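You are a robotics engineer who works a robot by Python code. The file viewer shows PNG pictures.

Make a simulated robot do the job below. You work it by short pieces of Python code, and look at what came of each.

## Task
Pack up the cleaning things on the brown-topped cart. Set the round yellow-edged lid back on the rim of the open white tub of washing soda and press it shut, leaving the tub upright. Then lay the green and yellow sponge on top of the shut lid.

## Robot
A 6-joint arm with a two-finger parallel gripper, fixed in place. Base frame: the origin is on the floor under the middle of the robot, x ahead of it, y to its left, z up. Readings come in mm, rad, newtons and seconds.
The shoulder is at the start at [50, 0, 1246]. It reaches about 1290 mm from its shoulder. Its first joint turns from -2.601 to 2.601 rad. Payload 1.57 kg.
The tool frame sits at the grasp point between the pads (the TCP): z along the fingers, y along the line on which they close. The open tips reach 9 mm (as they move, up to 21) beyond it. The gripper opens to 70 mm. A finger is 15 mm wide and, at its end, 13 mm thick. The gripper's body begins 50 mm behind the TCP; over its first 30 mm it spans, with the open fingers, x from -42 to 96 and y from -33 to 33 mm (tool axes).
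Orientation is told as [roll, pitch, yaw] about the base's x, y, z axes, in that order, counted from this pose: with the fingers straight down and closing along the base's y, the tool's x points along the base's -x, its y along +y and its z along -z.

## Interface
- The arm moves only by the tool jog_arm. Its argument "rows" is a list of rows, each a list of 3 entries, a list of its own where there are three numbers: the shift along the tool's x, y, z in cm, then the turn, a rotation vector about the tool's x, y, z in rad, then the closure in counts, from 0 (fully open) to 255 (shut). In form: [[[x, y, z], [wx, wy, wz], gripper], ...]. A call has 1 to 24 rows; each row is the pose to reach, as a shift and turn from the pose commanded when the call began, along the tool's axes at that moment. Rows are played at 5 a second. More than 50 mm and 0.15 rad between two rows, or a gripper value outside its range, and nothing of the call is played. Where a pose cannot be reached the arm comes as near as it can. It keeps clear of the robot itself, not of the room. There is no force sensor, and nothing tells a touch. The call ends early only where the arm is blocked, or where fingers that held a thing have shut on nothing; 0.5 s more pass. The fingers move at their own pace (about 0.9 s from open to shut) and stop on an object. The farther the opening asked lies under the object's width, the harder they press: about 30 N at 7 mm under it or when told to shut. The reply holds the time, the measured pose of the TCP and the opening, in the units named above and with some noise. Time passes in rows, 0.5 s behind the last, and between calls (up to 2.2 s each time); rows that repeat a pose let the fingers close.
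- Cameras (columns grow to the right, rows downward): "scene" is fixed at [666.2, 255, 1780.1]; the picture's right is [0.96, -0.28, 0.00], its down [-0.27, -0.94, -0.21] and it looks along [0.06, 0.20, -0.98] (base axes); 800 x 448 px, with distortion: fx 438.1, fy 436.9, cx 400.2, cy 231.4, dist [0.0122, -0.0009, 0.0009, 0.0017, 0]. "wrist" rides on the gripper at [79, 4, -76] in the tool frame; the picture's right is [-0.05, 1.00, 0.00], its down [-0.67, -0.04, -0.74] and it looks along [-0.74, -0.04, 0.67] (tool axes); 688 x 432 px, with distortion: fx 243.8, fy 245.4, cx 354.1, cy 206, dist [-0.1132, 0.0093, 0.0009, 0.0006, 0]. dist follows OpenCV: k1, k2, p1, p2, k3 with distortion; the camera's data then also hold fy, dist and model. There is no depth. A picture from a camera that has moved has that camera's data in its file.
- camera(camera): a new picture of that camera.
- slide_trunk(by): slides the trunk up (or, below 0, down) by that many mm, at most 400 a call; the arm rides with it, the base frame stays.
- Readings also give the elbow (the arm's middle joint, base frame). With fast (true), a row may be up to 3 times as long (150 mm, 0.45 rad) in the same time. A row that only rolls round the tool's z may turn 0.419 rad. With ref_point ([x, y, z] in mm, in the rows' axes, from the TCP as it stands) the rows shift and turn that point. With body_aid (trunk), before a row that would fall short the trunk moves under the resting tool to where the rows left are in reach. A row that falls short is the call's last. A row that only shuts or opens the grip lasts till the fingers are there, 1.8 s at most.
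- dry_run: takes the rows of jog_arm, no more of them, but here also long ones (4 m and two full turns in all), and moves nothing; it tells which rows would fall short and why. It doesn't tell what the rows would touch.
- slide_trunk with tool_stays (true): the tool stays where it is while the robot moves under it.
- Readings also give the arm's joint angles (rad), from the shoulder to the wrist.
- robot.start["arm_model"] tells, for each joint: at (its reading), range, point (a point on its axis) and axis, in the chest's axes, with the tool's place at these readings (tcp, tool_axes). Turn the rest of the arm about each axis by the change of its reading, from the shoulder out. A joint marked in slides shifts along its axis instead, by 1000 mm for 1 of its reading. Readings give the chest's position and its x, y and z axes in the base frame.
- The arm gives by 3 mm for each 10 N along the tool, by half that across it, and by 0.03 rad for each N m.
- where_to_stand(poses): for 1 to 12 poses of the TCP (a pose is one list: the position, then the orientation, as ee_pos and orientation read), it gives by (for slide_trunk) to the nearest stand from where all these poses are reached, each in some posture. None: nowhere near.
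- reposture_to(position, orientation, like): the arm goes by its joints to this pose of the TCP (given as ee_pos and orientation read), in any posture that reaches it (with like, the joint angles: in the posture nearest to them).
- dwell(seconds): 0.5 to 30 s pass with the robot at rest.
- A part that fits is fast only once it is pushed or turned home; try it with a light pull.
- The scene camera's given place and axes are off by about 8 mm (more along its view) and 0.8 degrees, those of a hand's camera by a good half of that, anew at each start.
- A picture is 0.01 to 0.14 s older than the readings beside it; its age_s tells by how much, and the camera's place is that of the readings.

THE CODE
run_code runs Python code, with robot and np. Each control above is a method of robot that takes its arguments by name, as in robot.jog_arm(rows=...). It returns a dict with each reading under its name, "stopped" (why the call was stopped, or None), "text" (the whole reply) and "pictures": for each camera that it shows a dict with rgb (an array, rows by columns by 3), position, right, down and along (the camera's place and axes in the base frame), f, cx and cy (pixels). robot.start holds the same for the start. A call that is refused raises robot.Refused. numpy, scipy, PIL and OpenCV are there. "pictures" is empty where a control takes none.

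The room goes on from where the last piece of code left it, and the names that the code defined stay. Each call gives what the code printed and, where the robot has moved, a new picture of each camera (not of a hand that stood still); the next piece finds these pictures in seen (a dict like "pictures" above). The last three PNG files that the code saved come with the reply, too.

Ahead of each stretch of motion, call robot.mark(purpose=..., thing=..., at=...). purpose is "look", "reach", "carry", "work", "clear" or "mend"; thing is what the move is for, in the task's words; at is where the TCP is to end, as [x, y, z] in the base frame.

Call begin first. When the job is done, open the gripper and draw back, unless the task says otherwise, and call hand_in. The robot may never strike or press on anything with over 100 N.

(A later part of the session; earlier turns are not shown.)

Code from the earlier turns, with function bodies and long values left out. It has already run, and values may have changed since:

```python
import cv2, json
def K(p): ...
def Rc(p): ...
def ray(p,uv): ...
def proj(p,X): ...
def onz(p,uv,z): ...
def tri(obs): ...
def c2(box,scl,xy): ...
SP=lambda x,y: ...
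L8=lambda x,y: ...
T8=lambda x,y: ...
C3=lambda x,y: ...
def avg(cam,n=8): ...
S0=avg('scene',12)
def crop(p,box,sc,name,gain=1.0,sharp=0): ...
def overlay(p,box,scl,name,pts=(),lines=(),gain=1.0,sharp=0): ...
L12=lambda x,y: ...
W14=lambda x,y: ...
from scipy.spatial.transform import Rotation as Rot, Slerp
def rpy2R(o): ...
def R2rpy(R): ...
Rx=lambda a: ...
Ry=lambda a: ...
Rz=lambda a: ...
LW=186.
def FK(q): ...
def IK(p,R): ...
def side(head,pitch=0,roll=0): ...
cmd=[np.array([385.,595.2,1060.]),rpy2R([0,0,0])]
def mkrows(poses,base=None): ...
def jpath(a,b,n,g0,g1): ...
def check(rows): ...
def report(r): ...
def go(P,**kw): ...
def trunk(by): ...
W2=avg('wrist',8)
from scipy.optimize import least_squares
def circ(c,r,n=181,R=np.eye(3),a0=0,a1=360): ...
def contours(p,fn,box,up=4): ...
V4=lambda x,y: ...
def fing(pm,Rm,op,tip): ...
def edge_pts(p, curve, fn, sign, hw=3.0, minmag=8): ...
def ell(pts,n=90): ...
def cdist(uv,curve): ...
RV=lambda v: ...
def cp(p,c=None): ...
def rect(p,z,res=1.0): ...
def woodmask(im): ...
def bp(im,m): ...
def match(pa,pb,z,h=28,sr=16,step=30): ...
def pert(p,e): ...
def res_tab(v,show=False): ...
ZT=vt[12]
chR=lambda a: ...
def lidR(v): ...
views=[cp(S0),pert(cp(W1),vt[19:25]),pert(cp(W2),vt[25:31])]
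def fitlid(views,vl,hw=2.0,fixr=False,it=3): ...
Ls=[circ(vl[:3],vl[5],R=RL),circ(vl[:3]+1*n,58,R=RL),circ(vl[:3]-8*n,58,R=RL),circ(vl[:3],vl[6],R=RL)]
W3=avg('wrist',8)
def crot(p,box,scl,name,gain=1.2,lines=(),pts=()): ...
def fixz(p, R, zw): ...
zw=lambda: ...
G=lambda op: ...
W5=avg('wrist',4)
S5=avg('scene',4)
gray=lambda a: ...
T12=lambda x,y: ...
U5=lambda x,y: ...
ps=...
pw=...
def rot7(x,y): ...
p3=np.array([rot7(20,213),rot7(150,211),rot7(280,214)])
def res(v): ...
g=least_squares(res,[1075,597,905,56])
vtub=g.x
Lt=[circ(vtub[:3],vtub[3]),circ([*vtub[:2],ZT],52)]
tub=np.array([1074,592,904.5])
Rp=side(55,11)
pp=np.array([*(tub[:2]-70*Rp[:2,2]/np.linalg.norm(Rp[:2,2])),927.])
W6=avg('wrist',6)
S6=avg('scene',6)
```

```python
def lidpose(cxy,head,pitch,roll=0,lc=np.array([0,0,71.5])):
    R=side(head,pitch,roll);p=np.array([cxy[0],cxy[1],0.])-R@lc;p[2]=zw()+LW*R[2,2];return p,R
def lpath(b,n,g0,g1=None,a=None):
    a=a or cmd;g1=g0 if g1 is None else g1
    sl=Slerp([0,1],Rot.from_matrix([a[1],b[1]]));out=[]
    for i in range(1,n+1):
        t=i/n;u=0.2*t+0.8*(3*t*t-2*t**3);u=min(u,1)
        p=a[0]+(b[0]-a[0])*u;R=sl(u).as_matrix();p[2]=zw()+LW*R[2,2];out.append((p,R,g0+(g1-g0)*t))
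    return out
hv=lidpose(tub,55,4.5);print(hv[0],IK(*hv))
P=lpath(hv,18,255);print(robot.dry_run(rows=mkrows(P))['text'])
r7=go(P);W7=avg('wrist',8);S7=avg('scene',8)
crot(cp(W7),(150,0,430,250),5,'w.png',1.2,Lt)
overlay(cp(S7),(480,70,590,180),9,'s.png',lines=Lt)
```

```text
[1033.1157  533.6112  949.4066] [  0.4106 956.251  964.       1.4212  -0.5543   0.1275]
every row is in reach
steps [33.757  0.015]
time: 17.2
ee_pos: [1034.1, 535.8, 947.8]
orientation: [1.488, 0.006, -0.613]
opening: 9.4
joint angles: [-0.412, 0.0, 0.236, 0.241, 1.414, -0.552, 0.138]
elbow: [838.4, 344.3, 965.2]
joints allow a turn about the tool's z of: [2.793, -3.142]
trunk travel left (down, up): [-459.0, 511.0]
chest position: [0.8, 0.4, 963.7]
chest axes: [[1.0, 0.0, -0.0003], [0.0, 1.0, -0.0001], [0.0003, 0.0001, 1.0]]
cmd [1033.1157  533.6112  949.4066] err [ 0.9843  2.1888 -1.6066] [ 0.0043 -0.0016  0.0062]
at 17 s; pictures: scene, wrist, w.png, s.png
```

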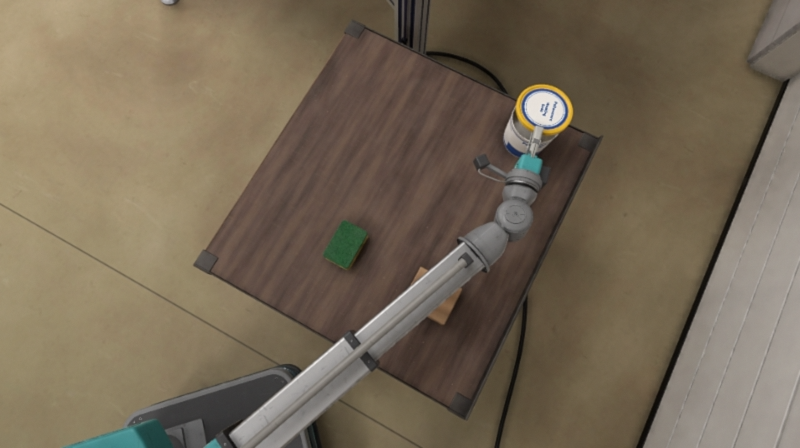

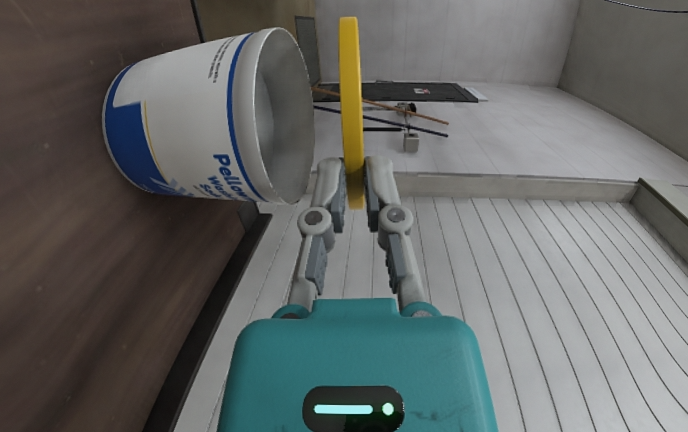

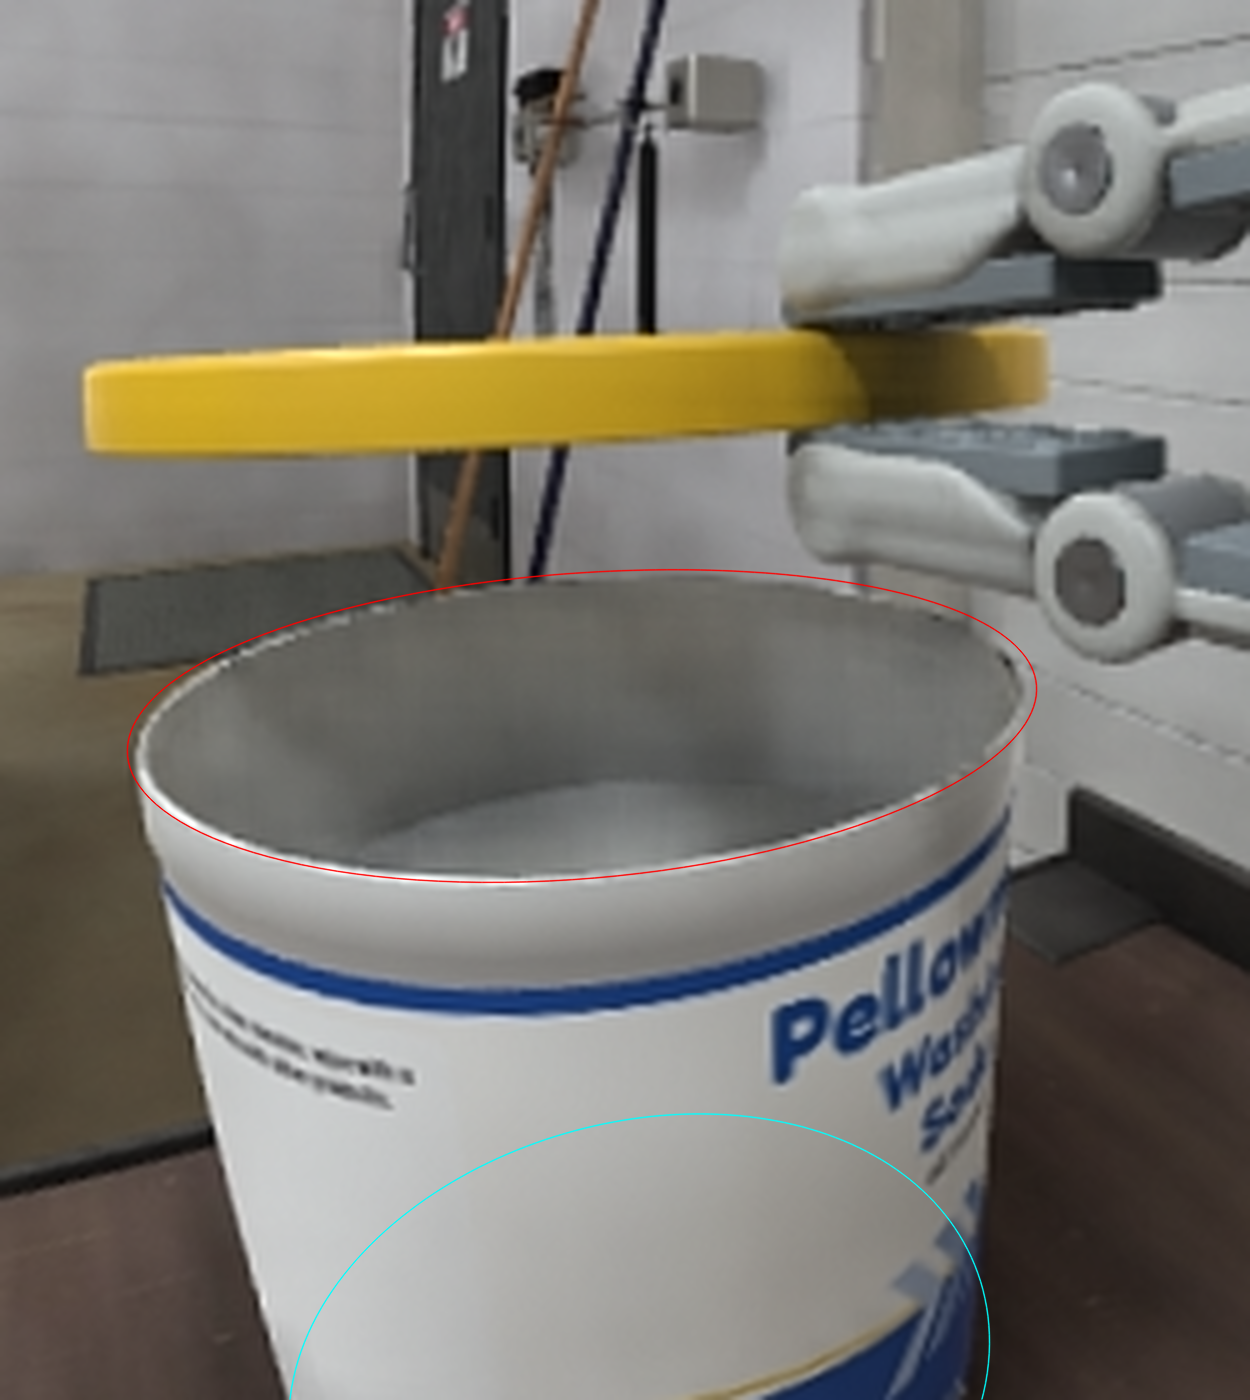

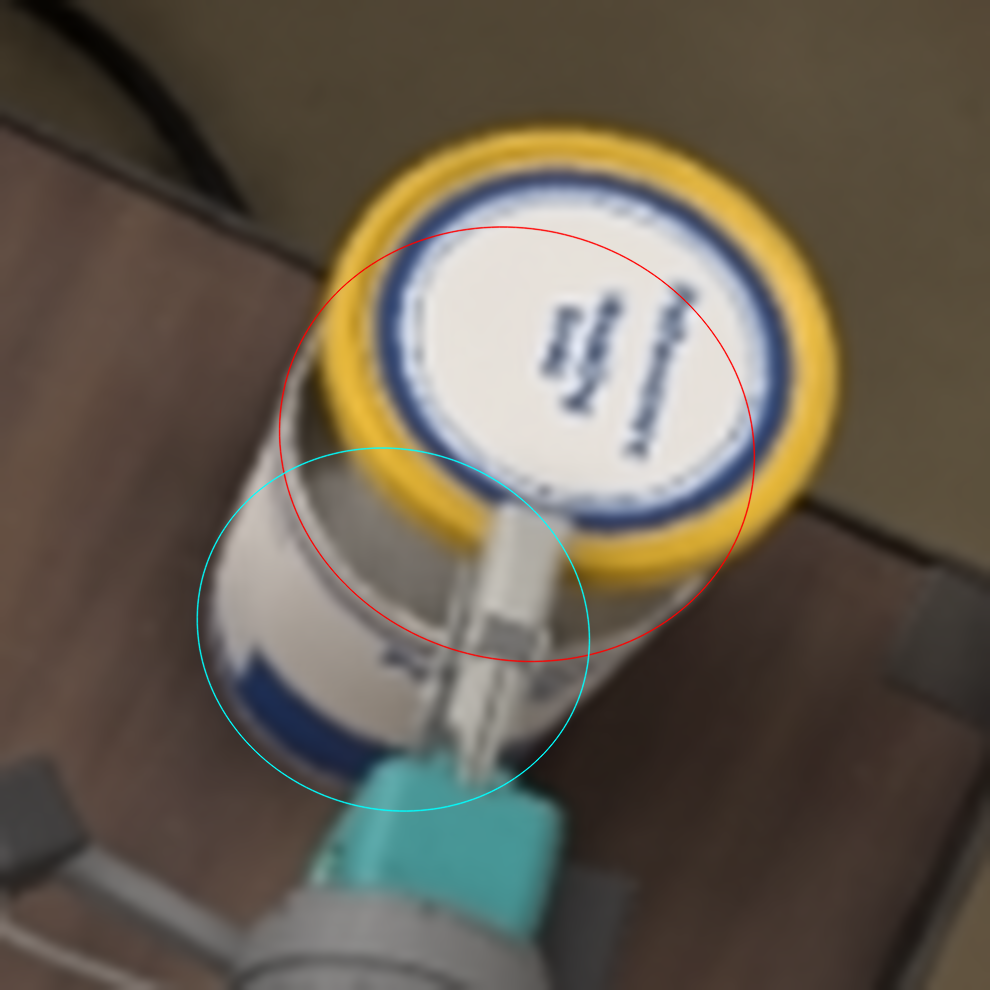

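```python
from scipy.spatial import ConvexHull
yel=lambda a:(a[...,0]+a[...,1])/2-a[...,2]
def sil(p,c,R,r,top,bot):
    n=R[:,2]
    X=np.vstack([circ(c+top*n,r-0.8,121,R),circ(c+(top-0.8)*n,r,121,R),circ(c+bot*n,r,121,R)])
    q=(X-p['position'])@Rc(p);h=ConvexHull(q[:,:2]/q[:,2:]).vertices
    return proj(p,X[np.r_[h,h[0]]])
def resamp(c,n):
    d=np.r_[0,np.cumsum(np.linalg.norm(np.diff(c,axis=0),axis=1))];t=np.linspace(0,d[-1],n)
    return np.c_[np.interp(t,d,c[:,0]),np.interp(t,d,c[:,1])]
def rot5(x,y): return c2((150,0),5,(1399-y,x))
def ridge(p,curve,hw=2.0):
    g=gray(p['flt']).astype(np.float32);t=np.gradient(curve,axis=0);n=np.c_[t[:,1],-t[:,0]];n/=np.linalg.norm(n,axis=1)[:,None]
    ss=np.arange(-hw,hw+.01,.1);out=[]
    for c,nn in zip(curve,n):
        q=c+ss[:,None]*nn;v=cv2.remap(g,q[None,:,0].astype(np.float32),q[None,:,1].astype(np.float32),cv2.INTER_CUBIC)[0];i=v.argmax()
        if 2<i<len(v)-3 and v[i]-max(v[0],v[-1])>12: out.append(q[i])
    return np.array(out)
w7,s7,s0=cp(W7),cp(S7),cp(S0)
Rim_w=ridge(w7,proj(w7,circ([1074,591.6,903.5],55,160)))
Rim_s=edge_pts(s0,proj(s0,circ(vtub[:3],56,60,a0=-45,a1=125)),gray,-1,2)
Rim_s2=ridge(s0,proj(s0,circ(vtub[:3],55,40,a0=125,a1=210)),1.5)
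pm=np.array(r7['ee_pos']);Rm=rpy2R(r7['orientation']);nn=Rm[:,1]
c0=pm+Rm@[0,3.4,71.5];l0=np.r_[c0,-nn[1],nn[0]]
Sil_w=edge_pts(w7,resamp(sil(w7,c0,lidR(l0),58.3,1.5,-8),300),yel,-1,5,15)
Sil_w=Sil_w[(Sil_w[:,1]<154)|(Sil_w[:,1]>203)]
Bo=edge_pts(s7,proj(s7,circ(c0,48,80,lidR(l0),-105,215)),chR,1,2);Bi=edge_pts(s7,proj(s7,circ(c0,42.3,80,lidR(l0),-105,215)),chR,-1,2)
Yo=edge_pts(s7,proj(s7,circ(c0,58.3,50,lidR(l0),-45,125)),chR,-1,2)
print([len(a) for a in (Rim_w,Rim_s,Rim_s2,Sil_w,Bo,Bi,Yo)])
def resj(v,parts=False):
    t=v[:4];l=v[4:9];r,top,bot,ro,ri,bs,bw=v[9:16];e=v[16:22];w=pert(w7,e);R=lidR(l)
    o=[cdist(Rim_w,proj(w,circ(t[:3],t[3]))),cdist(Rim_s,proj(s0,circ(t[:3],t[3]+0.7+bs))),cdist(Rim_s2,proj(s0,circ(t[:3],t[3])))*0.5,
       cdist(Sil_w,sil(w,l[:3],R,r+bw,top,bot)),cdist(Bo,proj(s7,circ(l[:3],ro,R=R))),cdist(Bi,proj(s7,circ(l[:3],ri,R=R))),cdist(Yo,proj(s7,circ(l[:3]+(top-.5)*R[:,2],r-0.3+bs,R=R)))]
    if parts: return o
    return np.r_[np.concatenate(o)/0.3,e/[1.5,1.5,1.5,.004,.004,.004],bs/0.5,bw/0.15,(top-1.5)/0.4,(r-58.3)/0.3]
g=least_squares(resj,np.r_[1074,591.6,903.5,55,l0,58.3,1.5,-8,48,42.3,0,0,np.zeros(6)],x_scale='jac',loss='soft_l1');vj=g.x
print(vj[:4],vj[4:9],vj[9:16],vj[16:]);print([round(o.std(),2) for o in resj(vj,True)]);print('l0',l0)
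print('lid - tub',vj[4:7]-vj[:3], 'in heading axes',(vj[4:7]-vj[:3])@side(55))
w=pert(w7,vj[16:]);R=lidR(vj[4:9]);Lj=[circ(vj[:3],vj[3]),circ(vj[4:7]+vj[10]*R[:,2],vj[9],R=R),circ(vj[4:7]+vj[11]*R[:,2],vj[9],R=R)]
crot(w,(220,0,430,250),6,'w.png',1.2,Lj);overlay(s7,(480,70,590,180),9,'s.png',lines=Lj+[circ(vj[4:7],vj[12],R=R)])
```

```text
[38, 60, 34, 221, 80, 80, 50]
[1073.7387  590.9685  903.997    54.7053] [1076.6595  592.5323  946.1344   -0.0664    0.067 ] [58.0925  1.4197 -7.5139 47.9696 42.6333  0.1519  0.0484] [ 1.3564 -0.0597  0.0091  0.008   0.     -0.001 ]
[np.float64(0.23), np.float64(0.18), np.float64(0.13), np.float64(0.25), np.float64(0.15), np.float64(0.13), np.float64(0.13)]
l0 [1075.2441  594.3201  945.2752   -0.0642    0.0525]
lid - tub [ 2.9208  1.5638 42.1374] in heading axes [-1.4956 42.1374  2.9563]
at 17 s; pictures: w.png, s.png
```

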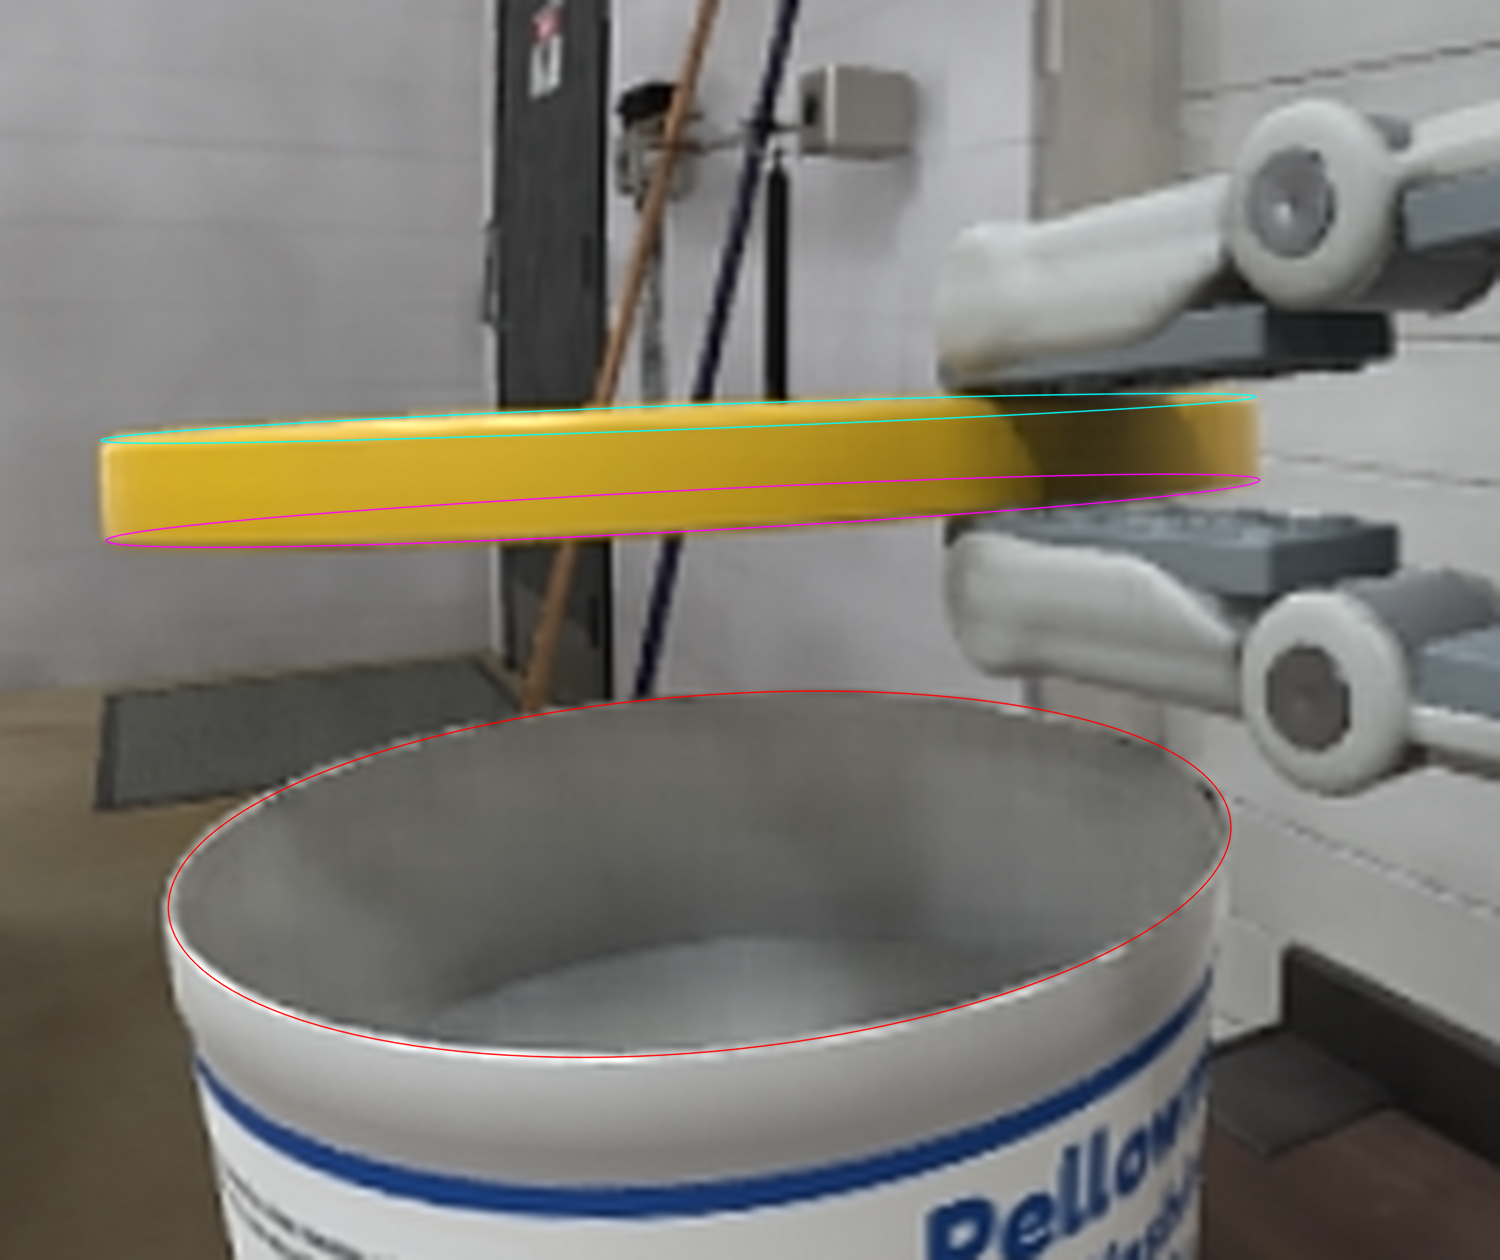

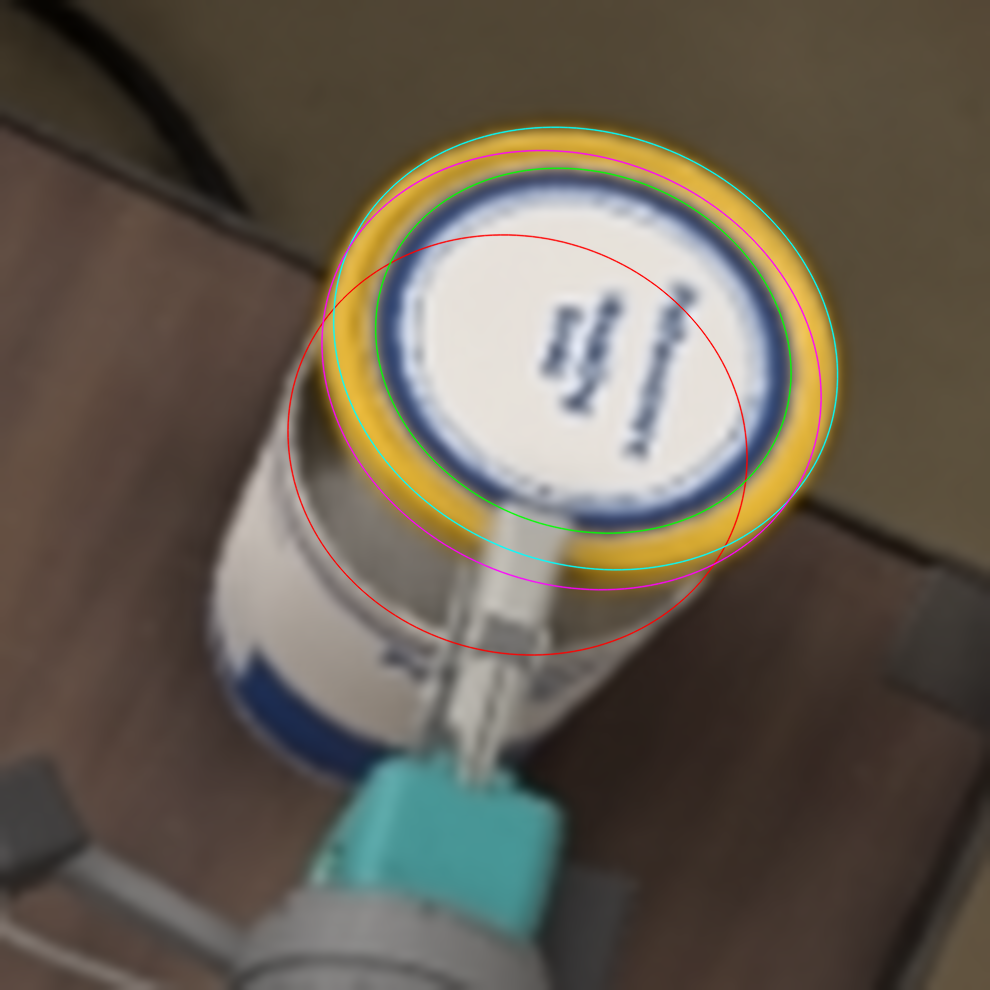

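```python
tub=vj[:3].copy()
lc=cmd[1].T@(vj[4:7]-cmd[0]);ln=cmd[1].T@lidR(vj[4:9])[:,2];print(lc,ln)
H=side(55)
tg=lidpose(tub+3.7*H[:,2],55,11.0,-0.7,lc)
print((tg[0]+tg[1]@lc-tub)@H,(tg[1]@ln)@H,IK(*tg))
P=lpath(tg,8,255)
robot.mark(purpose='carry',thing='round yellow-edged lid',at=tg[0].tolist())
r8=go(P);W8=avg('wrist',8);S8=avg('scene',8)
crot(cp(W8),(240,0,430,250),6,'w.png',1.2)
overlay(cp(S8),(480,70,590,180),9,'s.png',lines=[circ(tub,55.6)])
```

```text
[-1.8732  2.4843 73.272 ] [-0.0168  0.9998  0.0143]
[ 0.     12.9925  3.7   ] [-0.0046  0.9788  0.2049] [  0.4143 959.2664 964.       1.2124  -0.5751   0.2923]
steps [3.617 0.02 ]
time: 19.2
ee_pos: [1034.0, 536.7, 927.1]
orientation: [1.382, -0.011, -0.605]
opening: 9.4
joint angles: [-0.414, 0.0, 0.237, 0.243, 1.22, -0.578, 0.284]
elbow: [834.8, 347.0, 962.7]
joints allow a turn about the tool's z of: [2.618, -3.316]
trunk travel left (down, up): [-459.0, 511.0]
chest position: [0.9, 0.3, 962.6]
chest axes: [[1.0, 0.0, -0.0003], [0.0, 1.0, -0.0001], [0.0003, 0.0001, 1.0]]
cmd [1032.8222  535.7463  928.5095] err [ 1.1778  0.9537 -1.4095] [-0.0032  0.0037  0.0003]
at 19 s; pictures: scene, wrist, w.png, s.png
```

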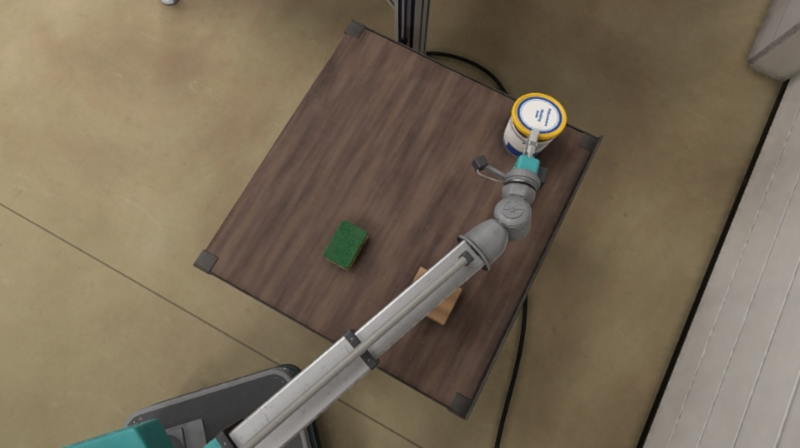

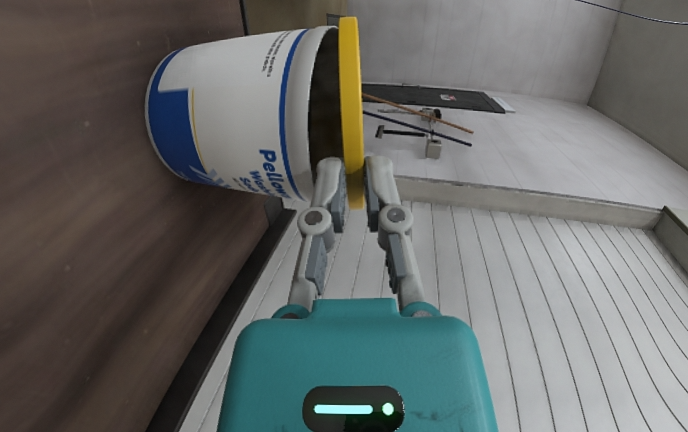

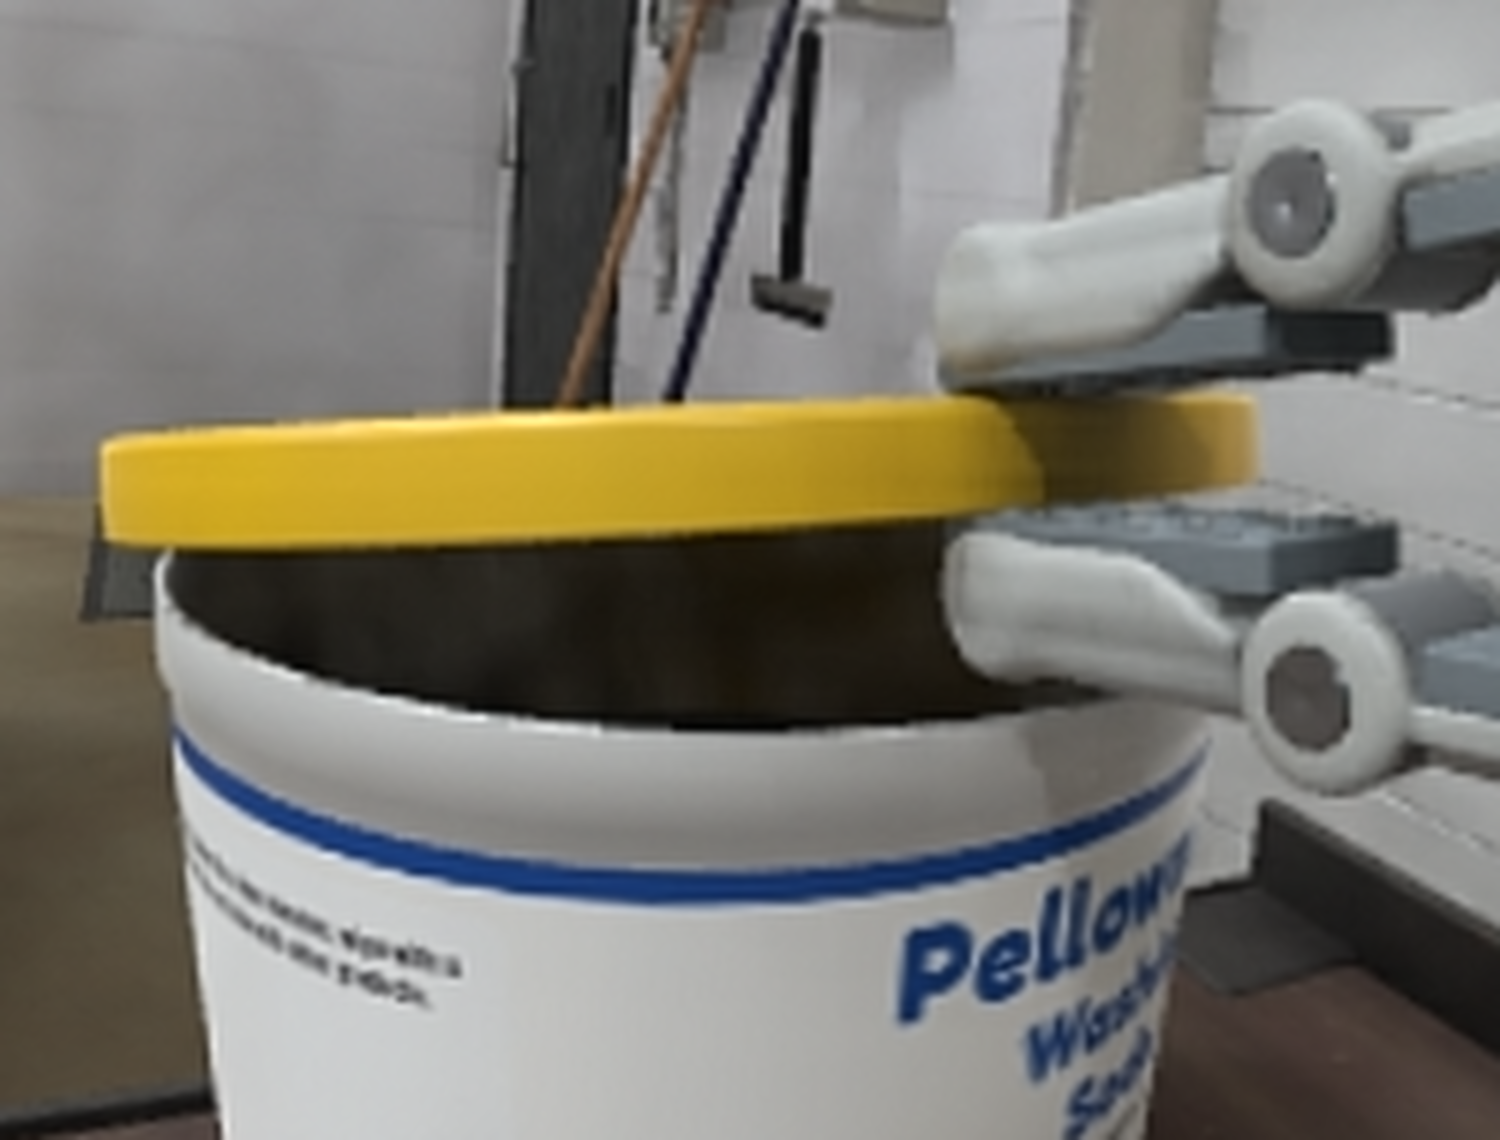

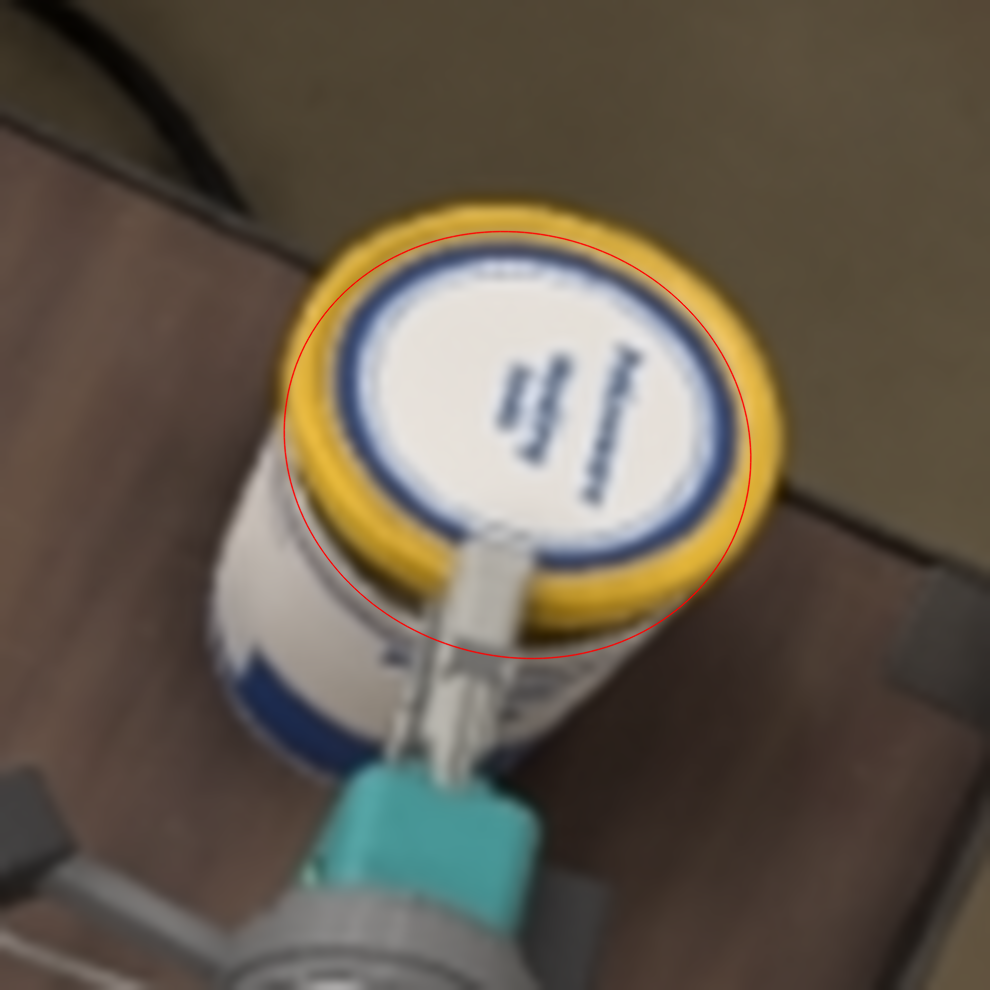

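```python
w7p=pert(w7,vj[16:]);R7=Rc(w7p);lid_c=R7.T@(vj[4:7]-w7p['position']);lid_R=R7.T@lidR(vj[4:9])
# blue band on the tub, measured in the hover view
band=[]
for z0,sg in ((891.5,1),(888.3,-1)):
    cv_=proj(w7p,circ([*tub[:2],z0],54.3,60,a0=150,a1=262))
    E=edge_pts(w7p,cv_,chR,-sg,3.5)
    gb=least_squares(lambda v:np.r_[cdist(E,proj(w7p,circ([*tub[:2],v[0]],v[1]))),(v[1]-54.3)*0.5],[z0,54.3],loss='soft_l1',f_scale=.3);print(len(E),gb.x,gb.fun.std());band.append((gb.x,-sg))
def fitheld(W,S,e0=None):
    w0_,s_=cp(W),cp(S);e=vj[16:].copy() if e0 is None else e0.copy()
    def lid(w): return w['position']+Rc(w)@lid_c,Rc(w)@lid_R
    for hw in (4,2):
        w=pert(w0_,e);c,R=lid(w)
        Er=edge_pts(w,proj(w,circ(tub,54.2,80,a0=135,a1=228)),gray,1,hw)
        Eb=[edge_pts(w,proj(w,circ([*tub[:2],b[0]],b[1],60,a0=150,a1=255)),chR,sg,hw) for b,sg in band]
        Bo=edge_pts(s_,proj(s_,circ(c,vj[12],80,R,-105,215)),chR,1,2);Bi=edge_pts(s_,proj(s_,circ(c,vj[13],80,R,-105,215)),chR,-1,2)
        def res(e,parts=False):
            w=pert(w0_,e);c,R=lid(w)
            o=[cdist(Er,proj(w,circ(tub+[0,0,0.4],54.2)))]+[cdist(E,proj(w,circ([*tub[:2],b[0]],b[1]))) for E,(b,sg) in zip(Eb,band)]+[cdist(Bo,proj(s_,circ(c,vj[12],R=R))),cdist(Bi,proj(s_,circ(c,vj[13],R=R)))]
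            return o if parts else np.r_[np.concatenate(o)/.3,(e-vj[16:])/[1,1,1,.003,.003,.003]]
        e=least_squares(res,e,x_scale='jac',loss='soft_l1').x
    w=pert(w0_,e);c,R=lid(w);print(e,[(len(o),round(float(o.mean()),2),round(float(o.std()),2)) for o in res(e,True)])
    print('offset',(c-tub)@H,'normal',R[:,2]@H);return w,c,R
w8,c8,R8=fitheld(W8,S8)
L8_=[circ(tub,55.6),circ(c8+1.4*R8[:,2],58.1,R=R8),circ(c8-7.5*R8[:,2],58.1,R=R8)]
crot(w8,(240,0,430,250),6,'w.png',1.2,L8_)
sk=(circ(c8-7.5*R8[:,2],56.7,13,R8,55,415)-tub)@H
print(np.c_[np.arange(0,361,30),np.hypot(sk[:,0],sk[:,2]),sk[:,1]])
```

```text
59 [892.3099  53.6021] 0.2219407174406299
29 [889.4126  53.4592] 0.14435521645942934
[ 0.7536 -1.1339  0.2894  0.0043  0.0066 -0.0017] [(80, -0.36, 0.25), (60, 0.19, 0.29), (60, 0.38, 0.31), (80, -0.09, 0.18), (80, -0.01, 0.15)]
offset [ 0.546  13.124   3.2208] normal [0.0023 0.9791 0.2034]
[[  0.      57.2154  -5.755 ]
 [ 30.      57.5362  -4.2297]
 [ 60.      57.7     -0.022 ]
 [ 90.      57.2405   5.7405]
 [120.      56.0488  11.5139]
 [150.      54.6305  15.7511]
 [180.      53.8176  17.3168]
 [210.      54.0856  15.7915]
 [240.      55.1311  11.5838]
 [270.      56.2104   5.8213]
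 [300.      56.8233   0.048 ]
 [330.      57.0332  -4.1893]
 [360.      57.2154  -5.755 ]]
at 19 s; pictures: w.png
```

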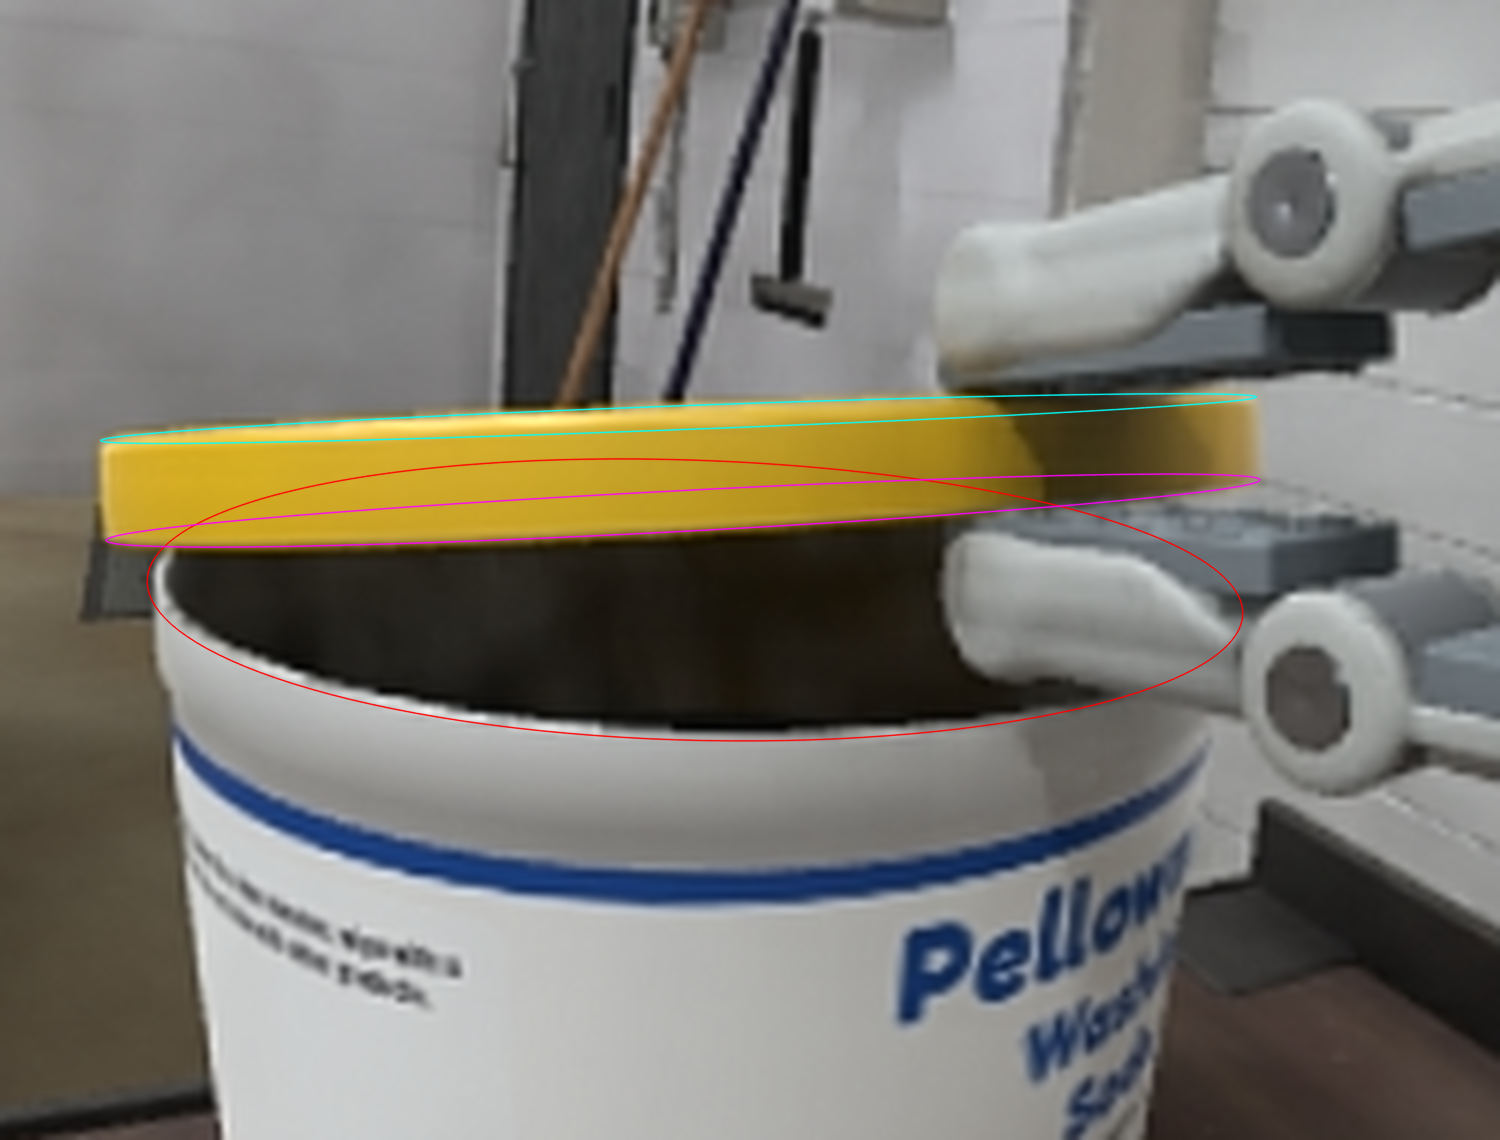

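```python
g_=206
P=[(cmd[0].copy(),cmd[1],g_),(cmd[0].copy(),cmd[1],g_)]+[(cmd[0]-d*H[:,2]-min(d/8,0.4)*H[:,0],cmd[1],g_) for d in (2,6,11,17,23,28,30)]
robot.mark(purpose='clear',thing='round yellow-edged lid',at=P[-1][0].tolist())
r9=go(P);W9=avg('wrist',8);S9=avg('scene',8)
crot(cp(W9),(240,0,430,250),6,'w.png',1.2)
overlay(cp(S9),(480,70,590,180),9,'s.png',lines=[circ(tub,55.6)])
```

```text
steps [6. 0.]
time: 21.6
ee_pos: [1017.9, 511.7, 926.9]
orientation: [1.382, -0.011, -0.605]
opening: 13.5
joint angles: [-0.398, 0.0, 0.225, 0.229, 1.229, -0.593, 0.274]
elbow: [819.7, 323.1, 963.5]
joints allow a turn about the tool's z of: [2.618, -3.142]
trunk travel left (down, up): [-459.0, 511.0]
chest position: [0.9, 0.2, 962.7]
chest axes: [[1.0, 0.0, -0.0002], [0.0, 1.0, 0.0], [0.0002, 0.0, 1.0]]
cmd [1015.9426  510.9423  928.5095] err [ 1.9574  0.7577 -1.6095] [-0.0032  0.0037  0.0003]
at 22 s; pictures: scene, wrist, w.png, s.png
```

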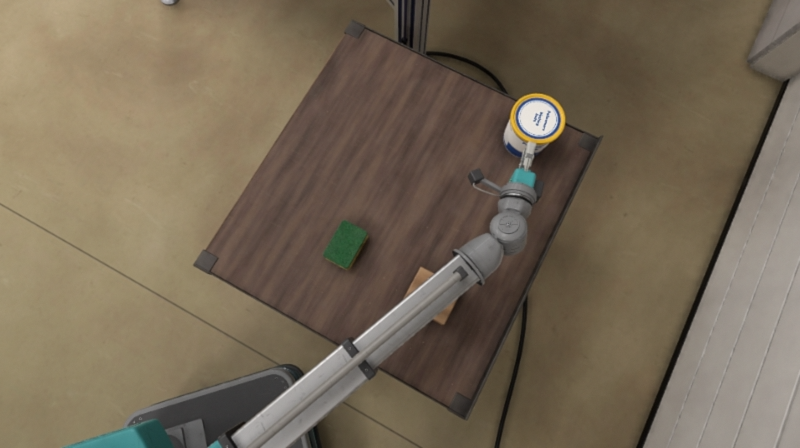

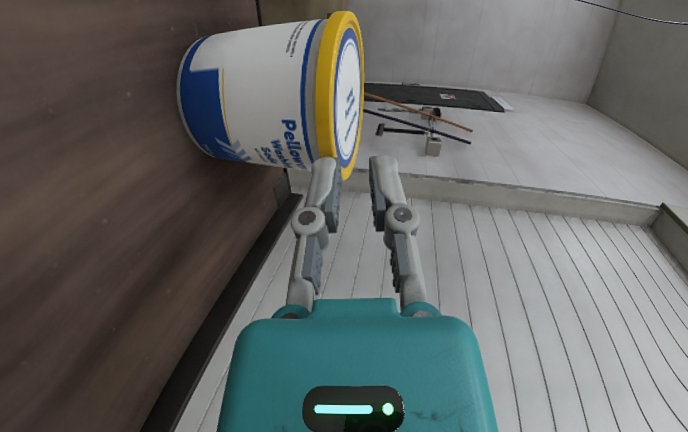

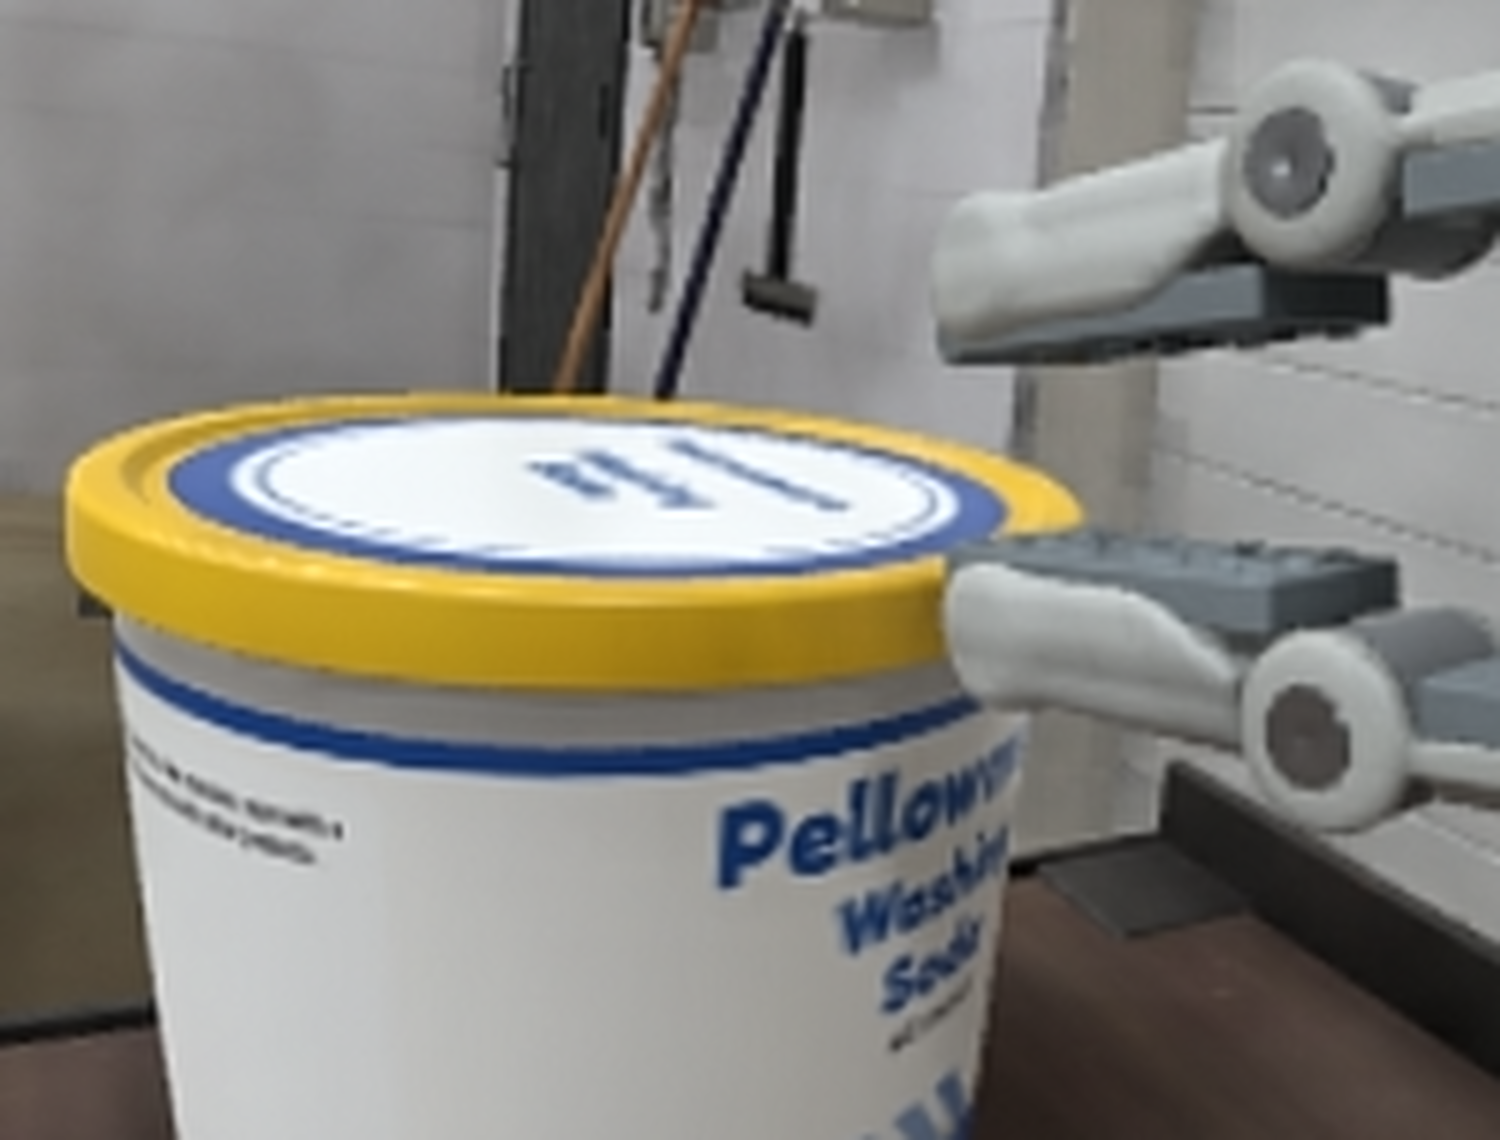

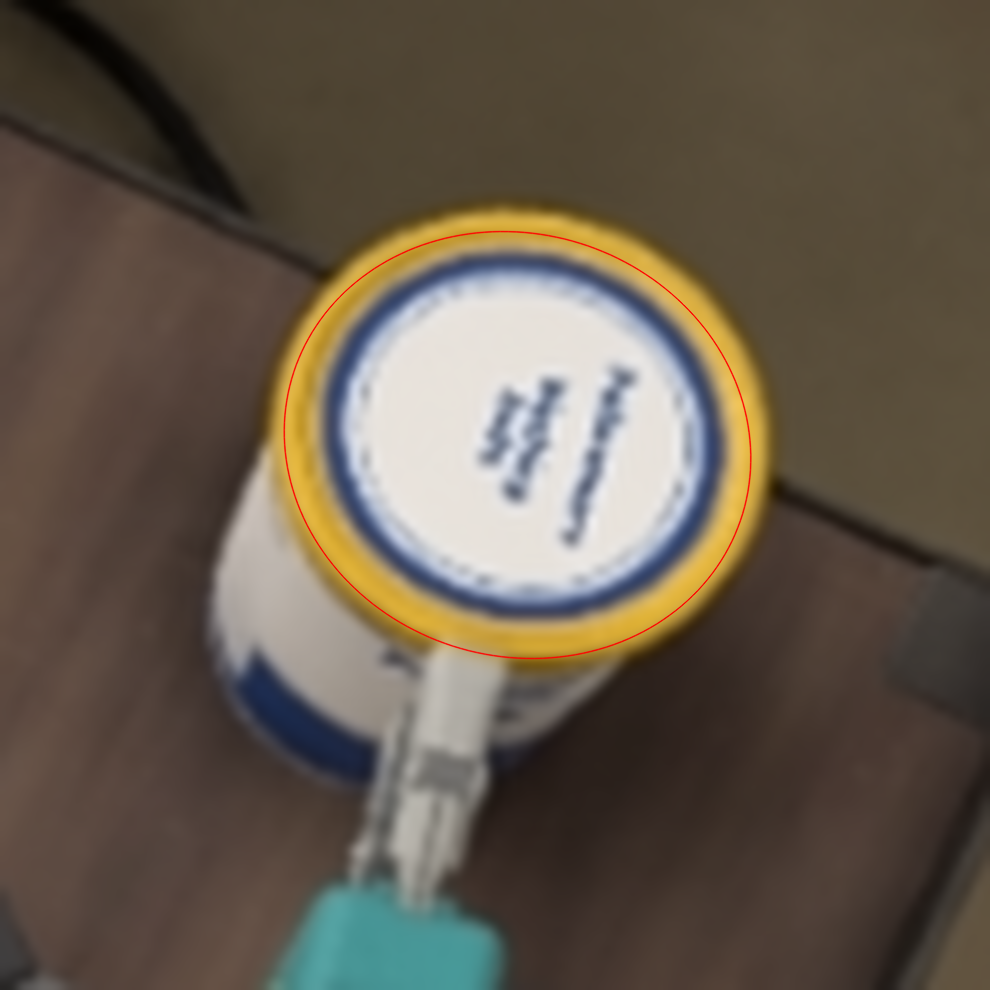

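```python
def fitfree(W,S,arc=(150,240),keep=lambda E:E[:,1]<152,l0=None,useS=True,sarc=(0,360)):
    w0_,s_=cp(W),cp(S);v=np.r_[tub+[0,0,4],0,0,1,-.6,0,.005,.003,0]
    if l0 is not None: v[:len(l0)]=l0
    kp=lambda E:E[keep(E)] if len(E) else np.zeros((0,2))
    for hw in (4,2.5,2):
        w=pert(w0_,v[5:]);c,R=v[:3],lidR(v)
        Eb=[kp(edge_pts(w,proj(w,circ([*tub[:2],b[0]],b[1],60,a0=arc[0],a1=arc[1])),chR,sg,hw)) for b,sg in band]
        Ew=[kp(edge_pts(w,proj(w,circ(c,vj[12+k],80,R)),chR,1-2*k,hw,15)) for k in (0,1)]
        Es=[edge_pts(s_,proj(s_,circ(c,vj[12+k],80,R,*sarc)),chR,1-2*k,2) for k in (0,1)] if useS else []
        Sl=kp(edge_pts(w,resamp(sil(w,c,R,vj[9],vj[10],vj[11]),200),yel,-1,hw+1,15))
        def res(v,parts=False):
            w=pert(w0_,v[5:]);c,R=v[:3],lidR(v)
            o=[cdist(E,proj(w,circ([*tub[:2],b[0]],b[1]))) for E,(b,sg) in zip(Eb,band)]+[cdist(E,proj(w,circ(c,vj[12+k],R=R))) for k,E in enumerate(Ew)]+[cdist(E,proj(s_,circ(c,vj[12+k],R=R))) for k,E in enumerate(Es)]+[cdist(Sl,sil(w,c,R,vj[9],vj[10],vj[11]))]
            return o if parts else np.r_[np.concatenate(o)/.3,v[5:]/[1.5,1.5,1.5,.004,.004,.004]]
        v=least_squares(res,v,x_scale='jac',loss='soft_l1').x
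    print(v[5:],[(len(o),round(float(o.mean()),2),round(float(o.std()),2)) for o in res(v,True) if len(o)])
    print('offset',(v[:3]-tub),'normal',lidR(v)[:,2]);return pert(w0_,v[5:]),v
w9,v9=fitfree(W9,S9)
def lidlines(v): R=lidR(v);return [circ(v[:3],vj[12],R=R),circ(v[:3]+1.4*R[:,2],58.1,R=R),circ(v[:3]-7.5*R[:,2],58.1,R=R),circ([*tub[:2],band[0][0][0]],band[0][0][1])]
crot(w9,(240,0,430,250),6,'w.png',1.2,lidlines(v9))
```

```text
[ 0.582  -0.6151 -0.5258  0.0003 -0.003  -0.0008] [(60, -0.07, 0.22), (60, 0.06, 0.23), (62, -0.36, 0.41), (66, 0.21, 0.31), (80, 0.03, 0.14), (80, -0.01, 0.13), (160, -0.01, 0.24)]
offset [0.7456 0.3493 2.9216] normal [-0.0026 -0.002   1.    ]
at 22 s; pictures: w.png
```

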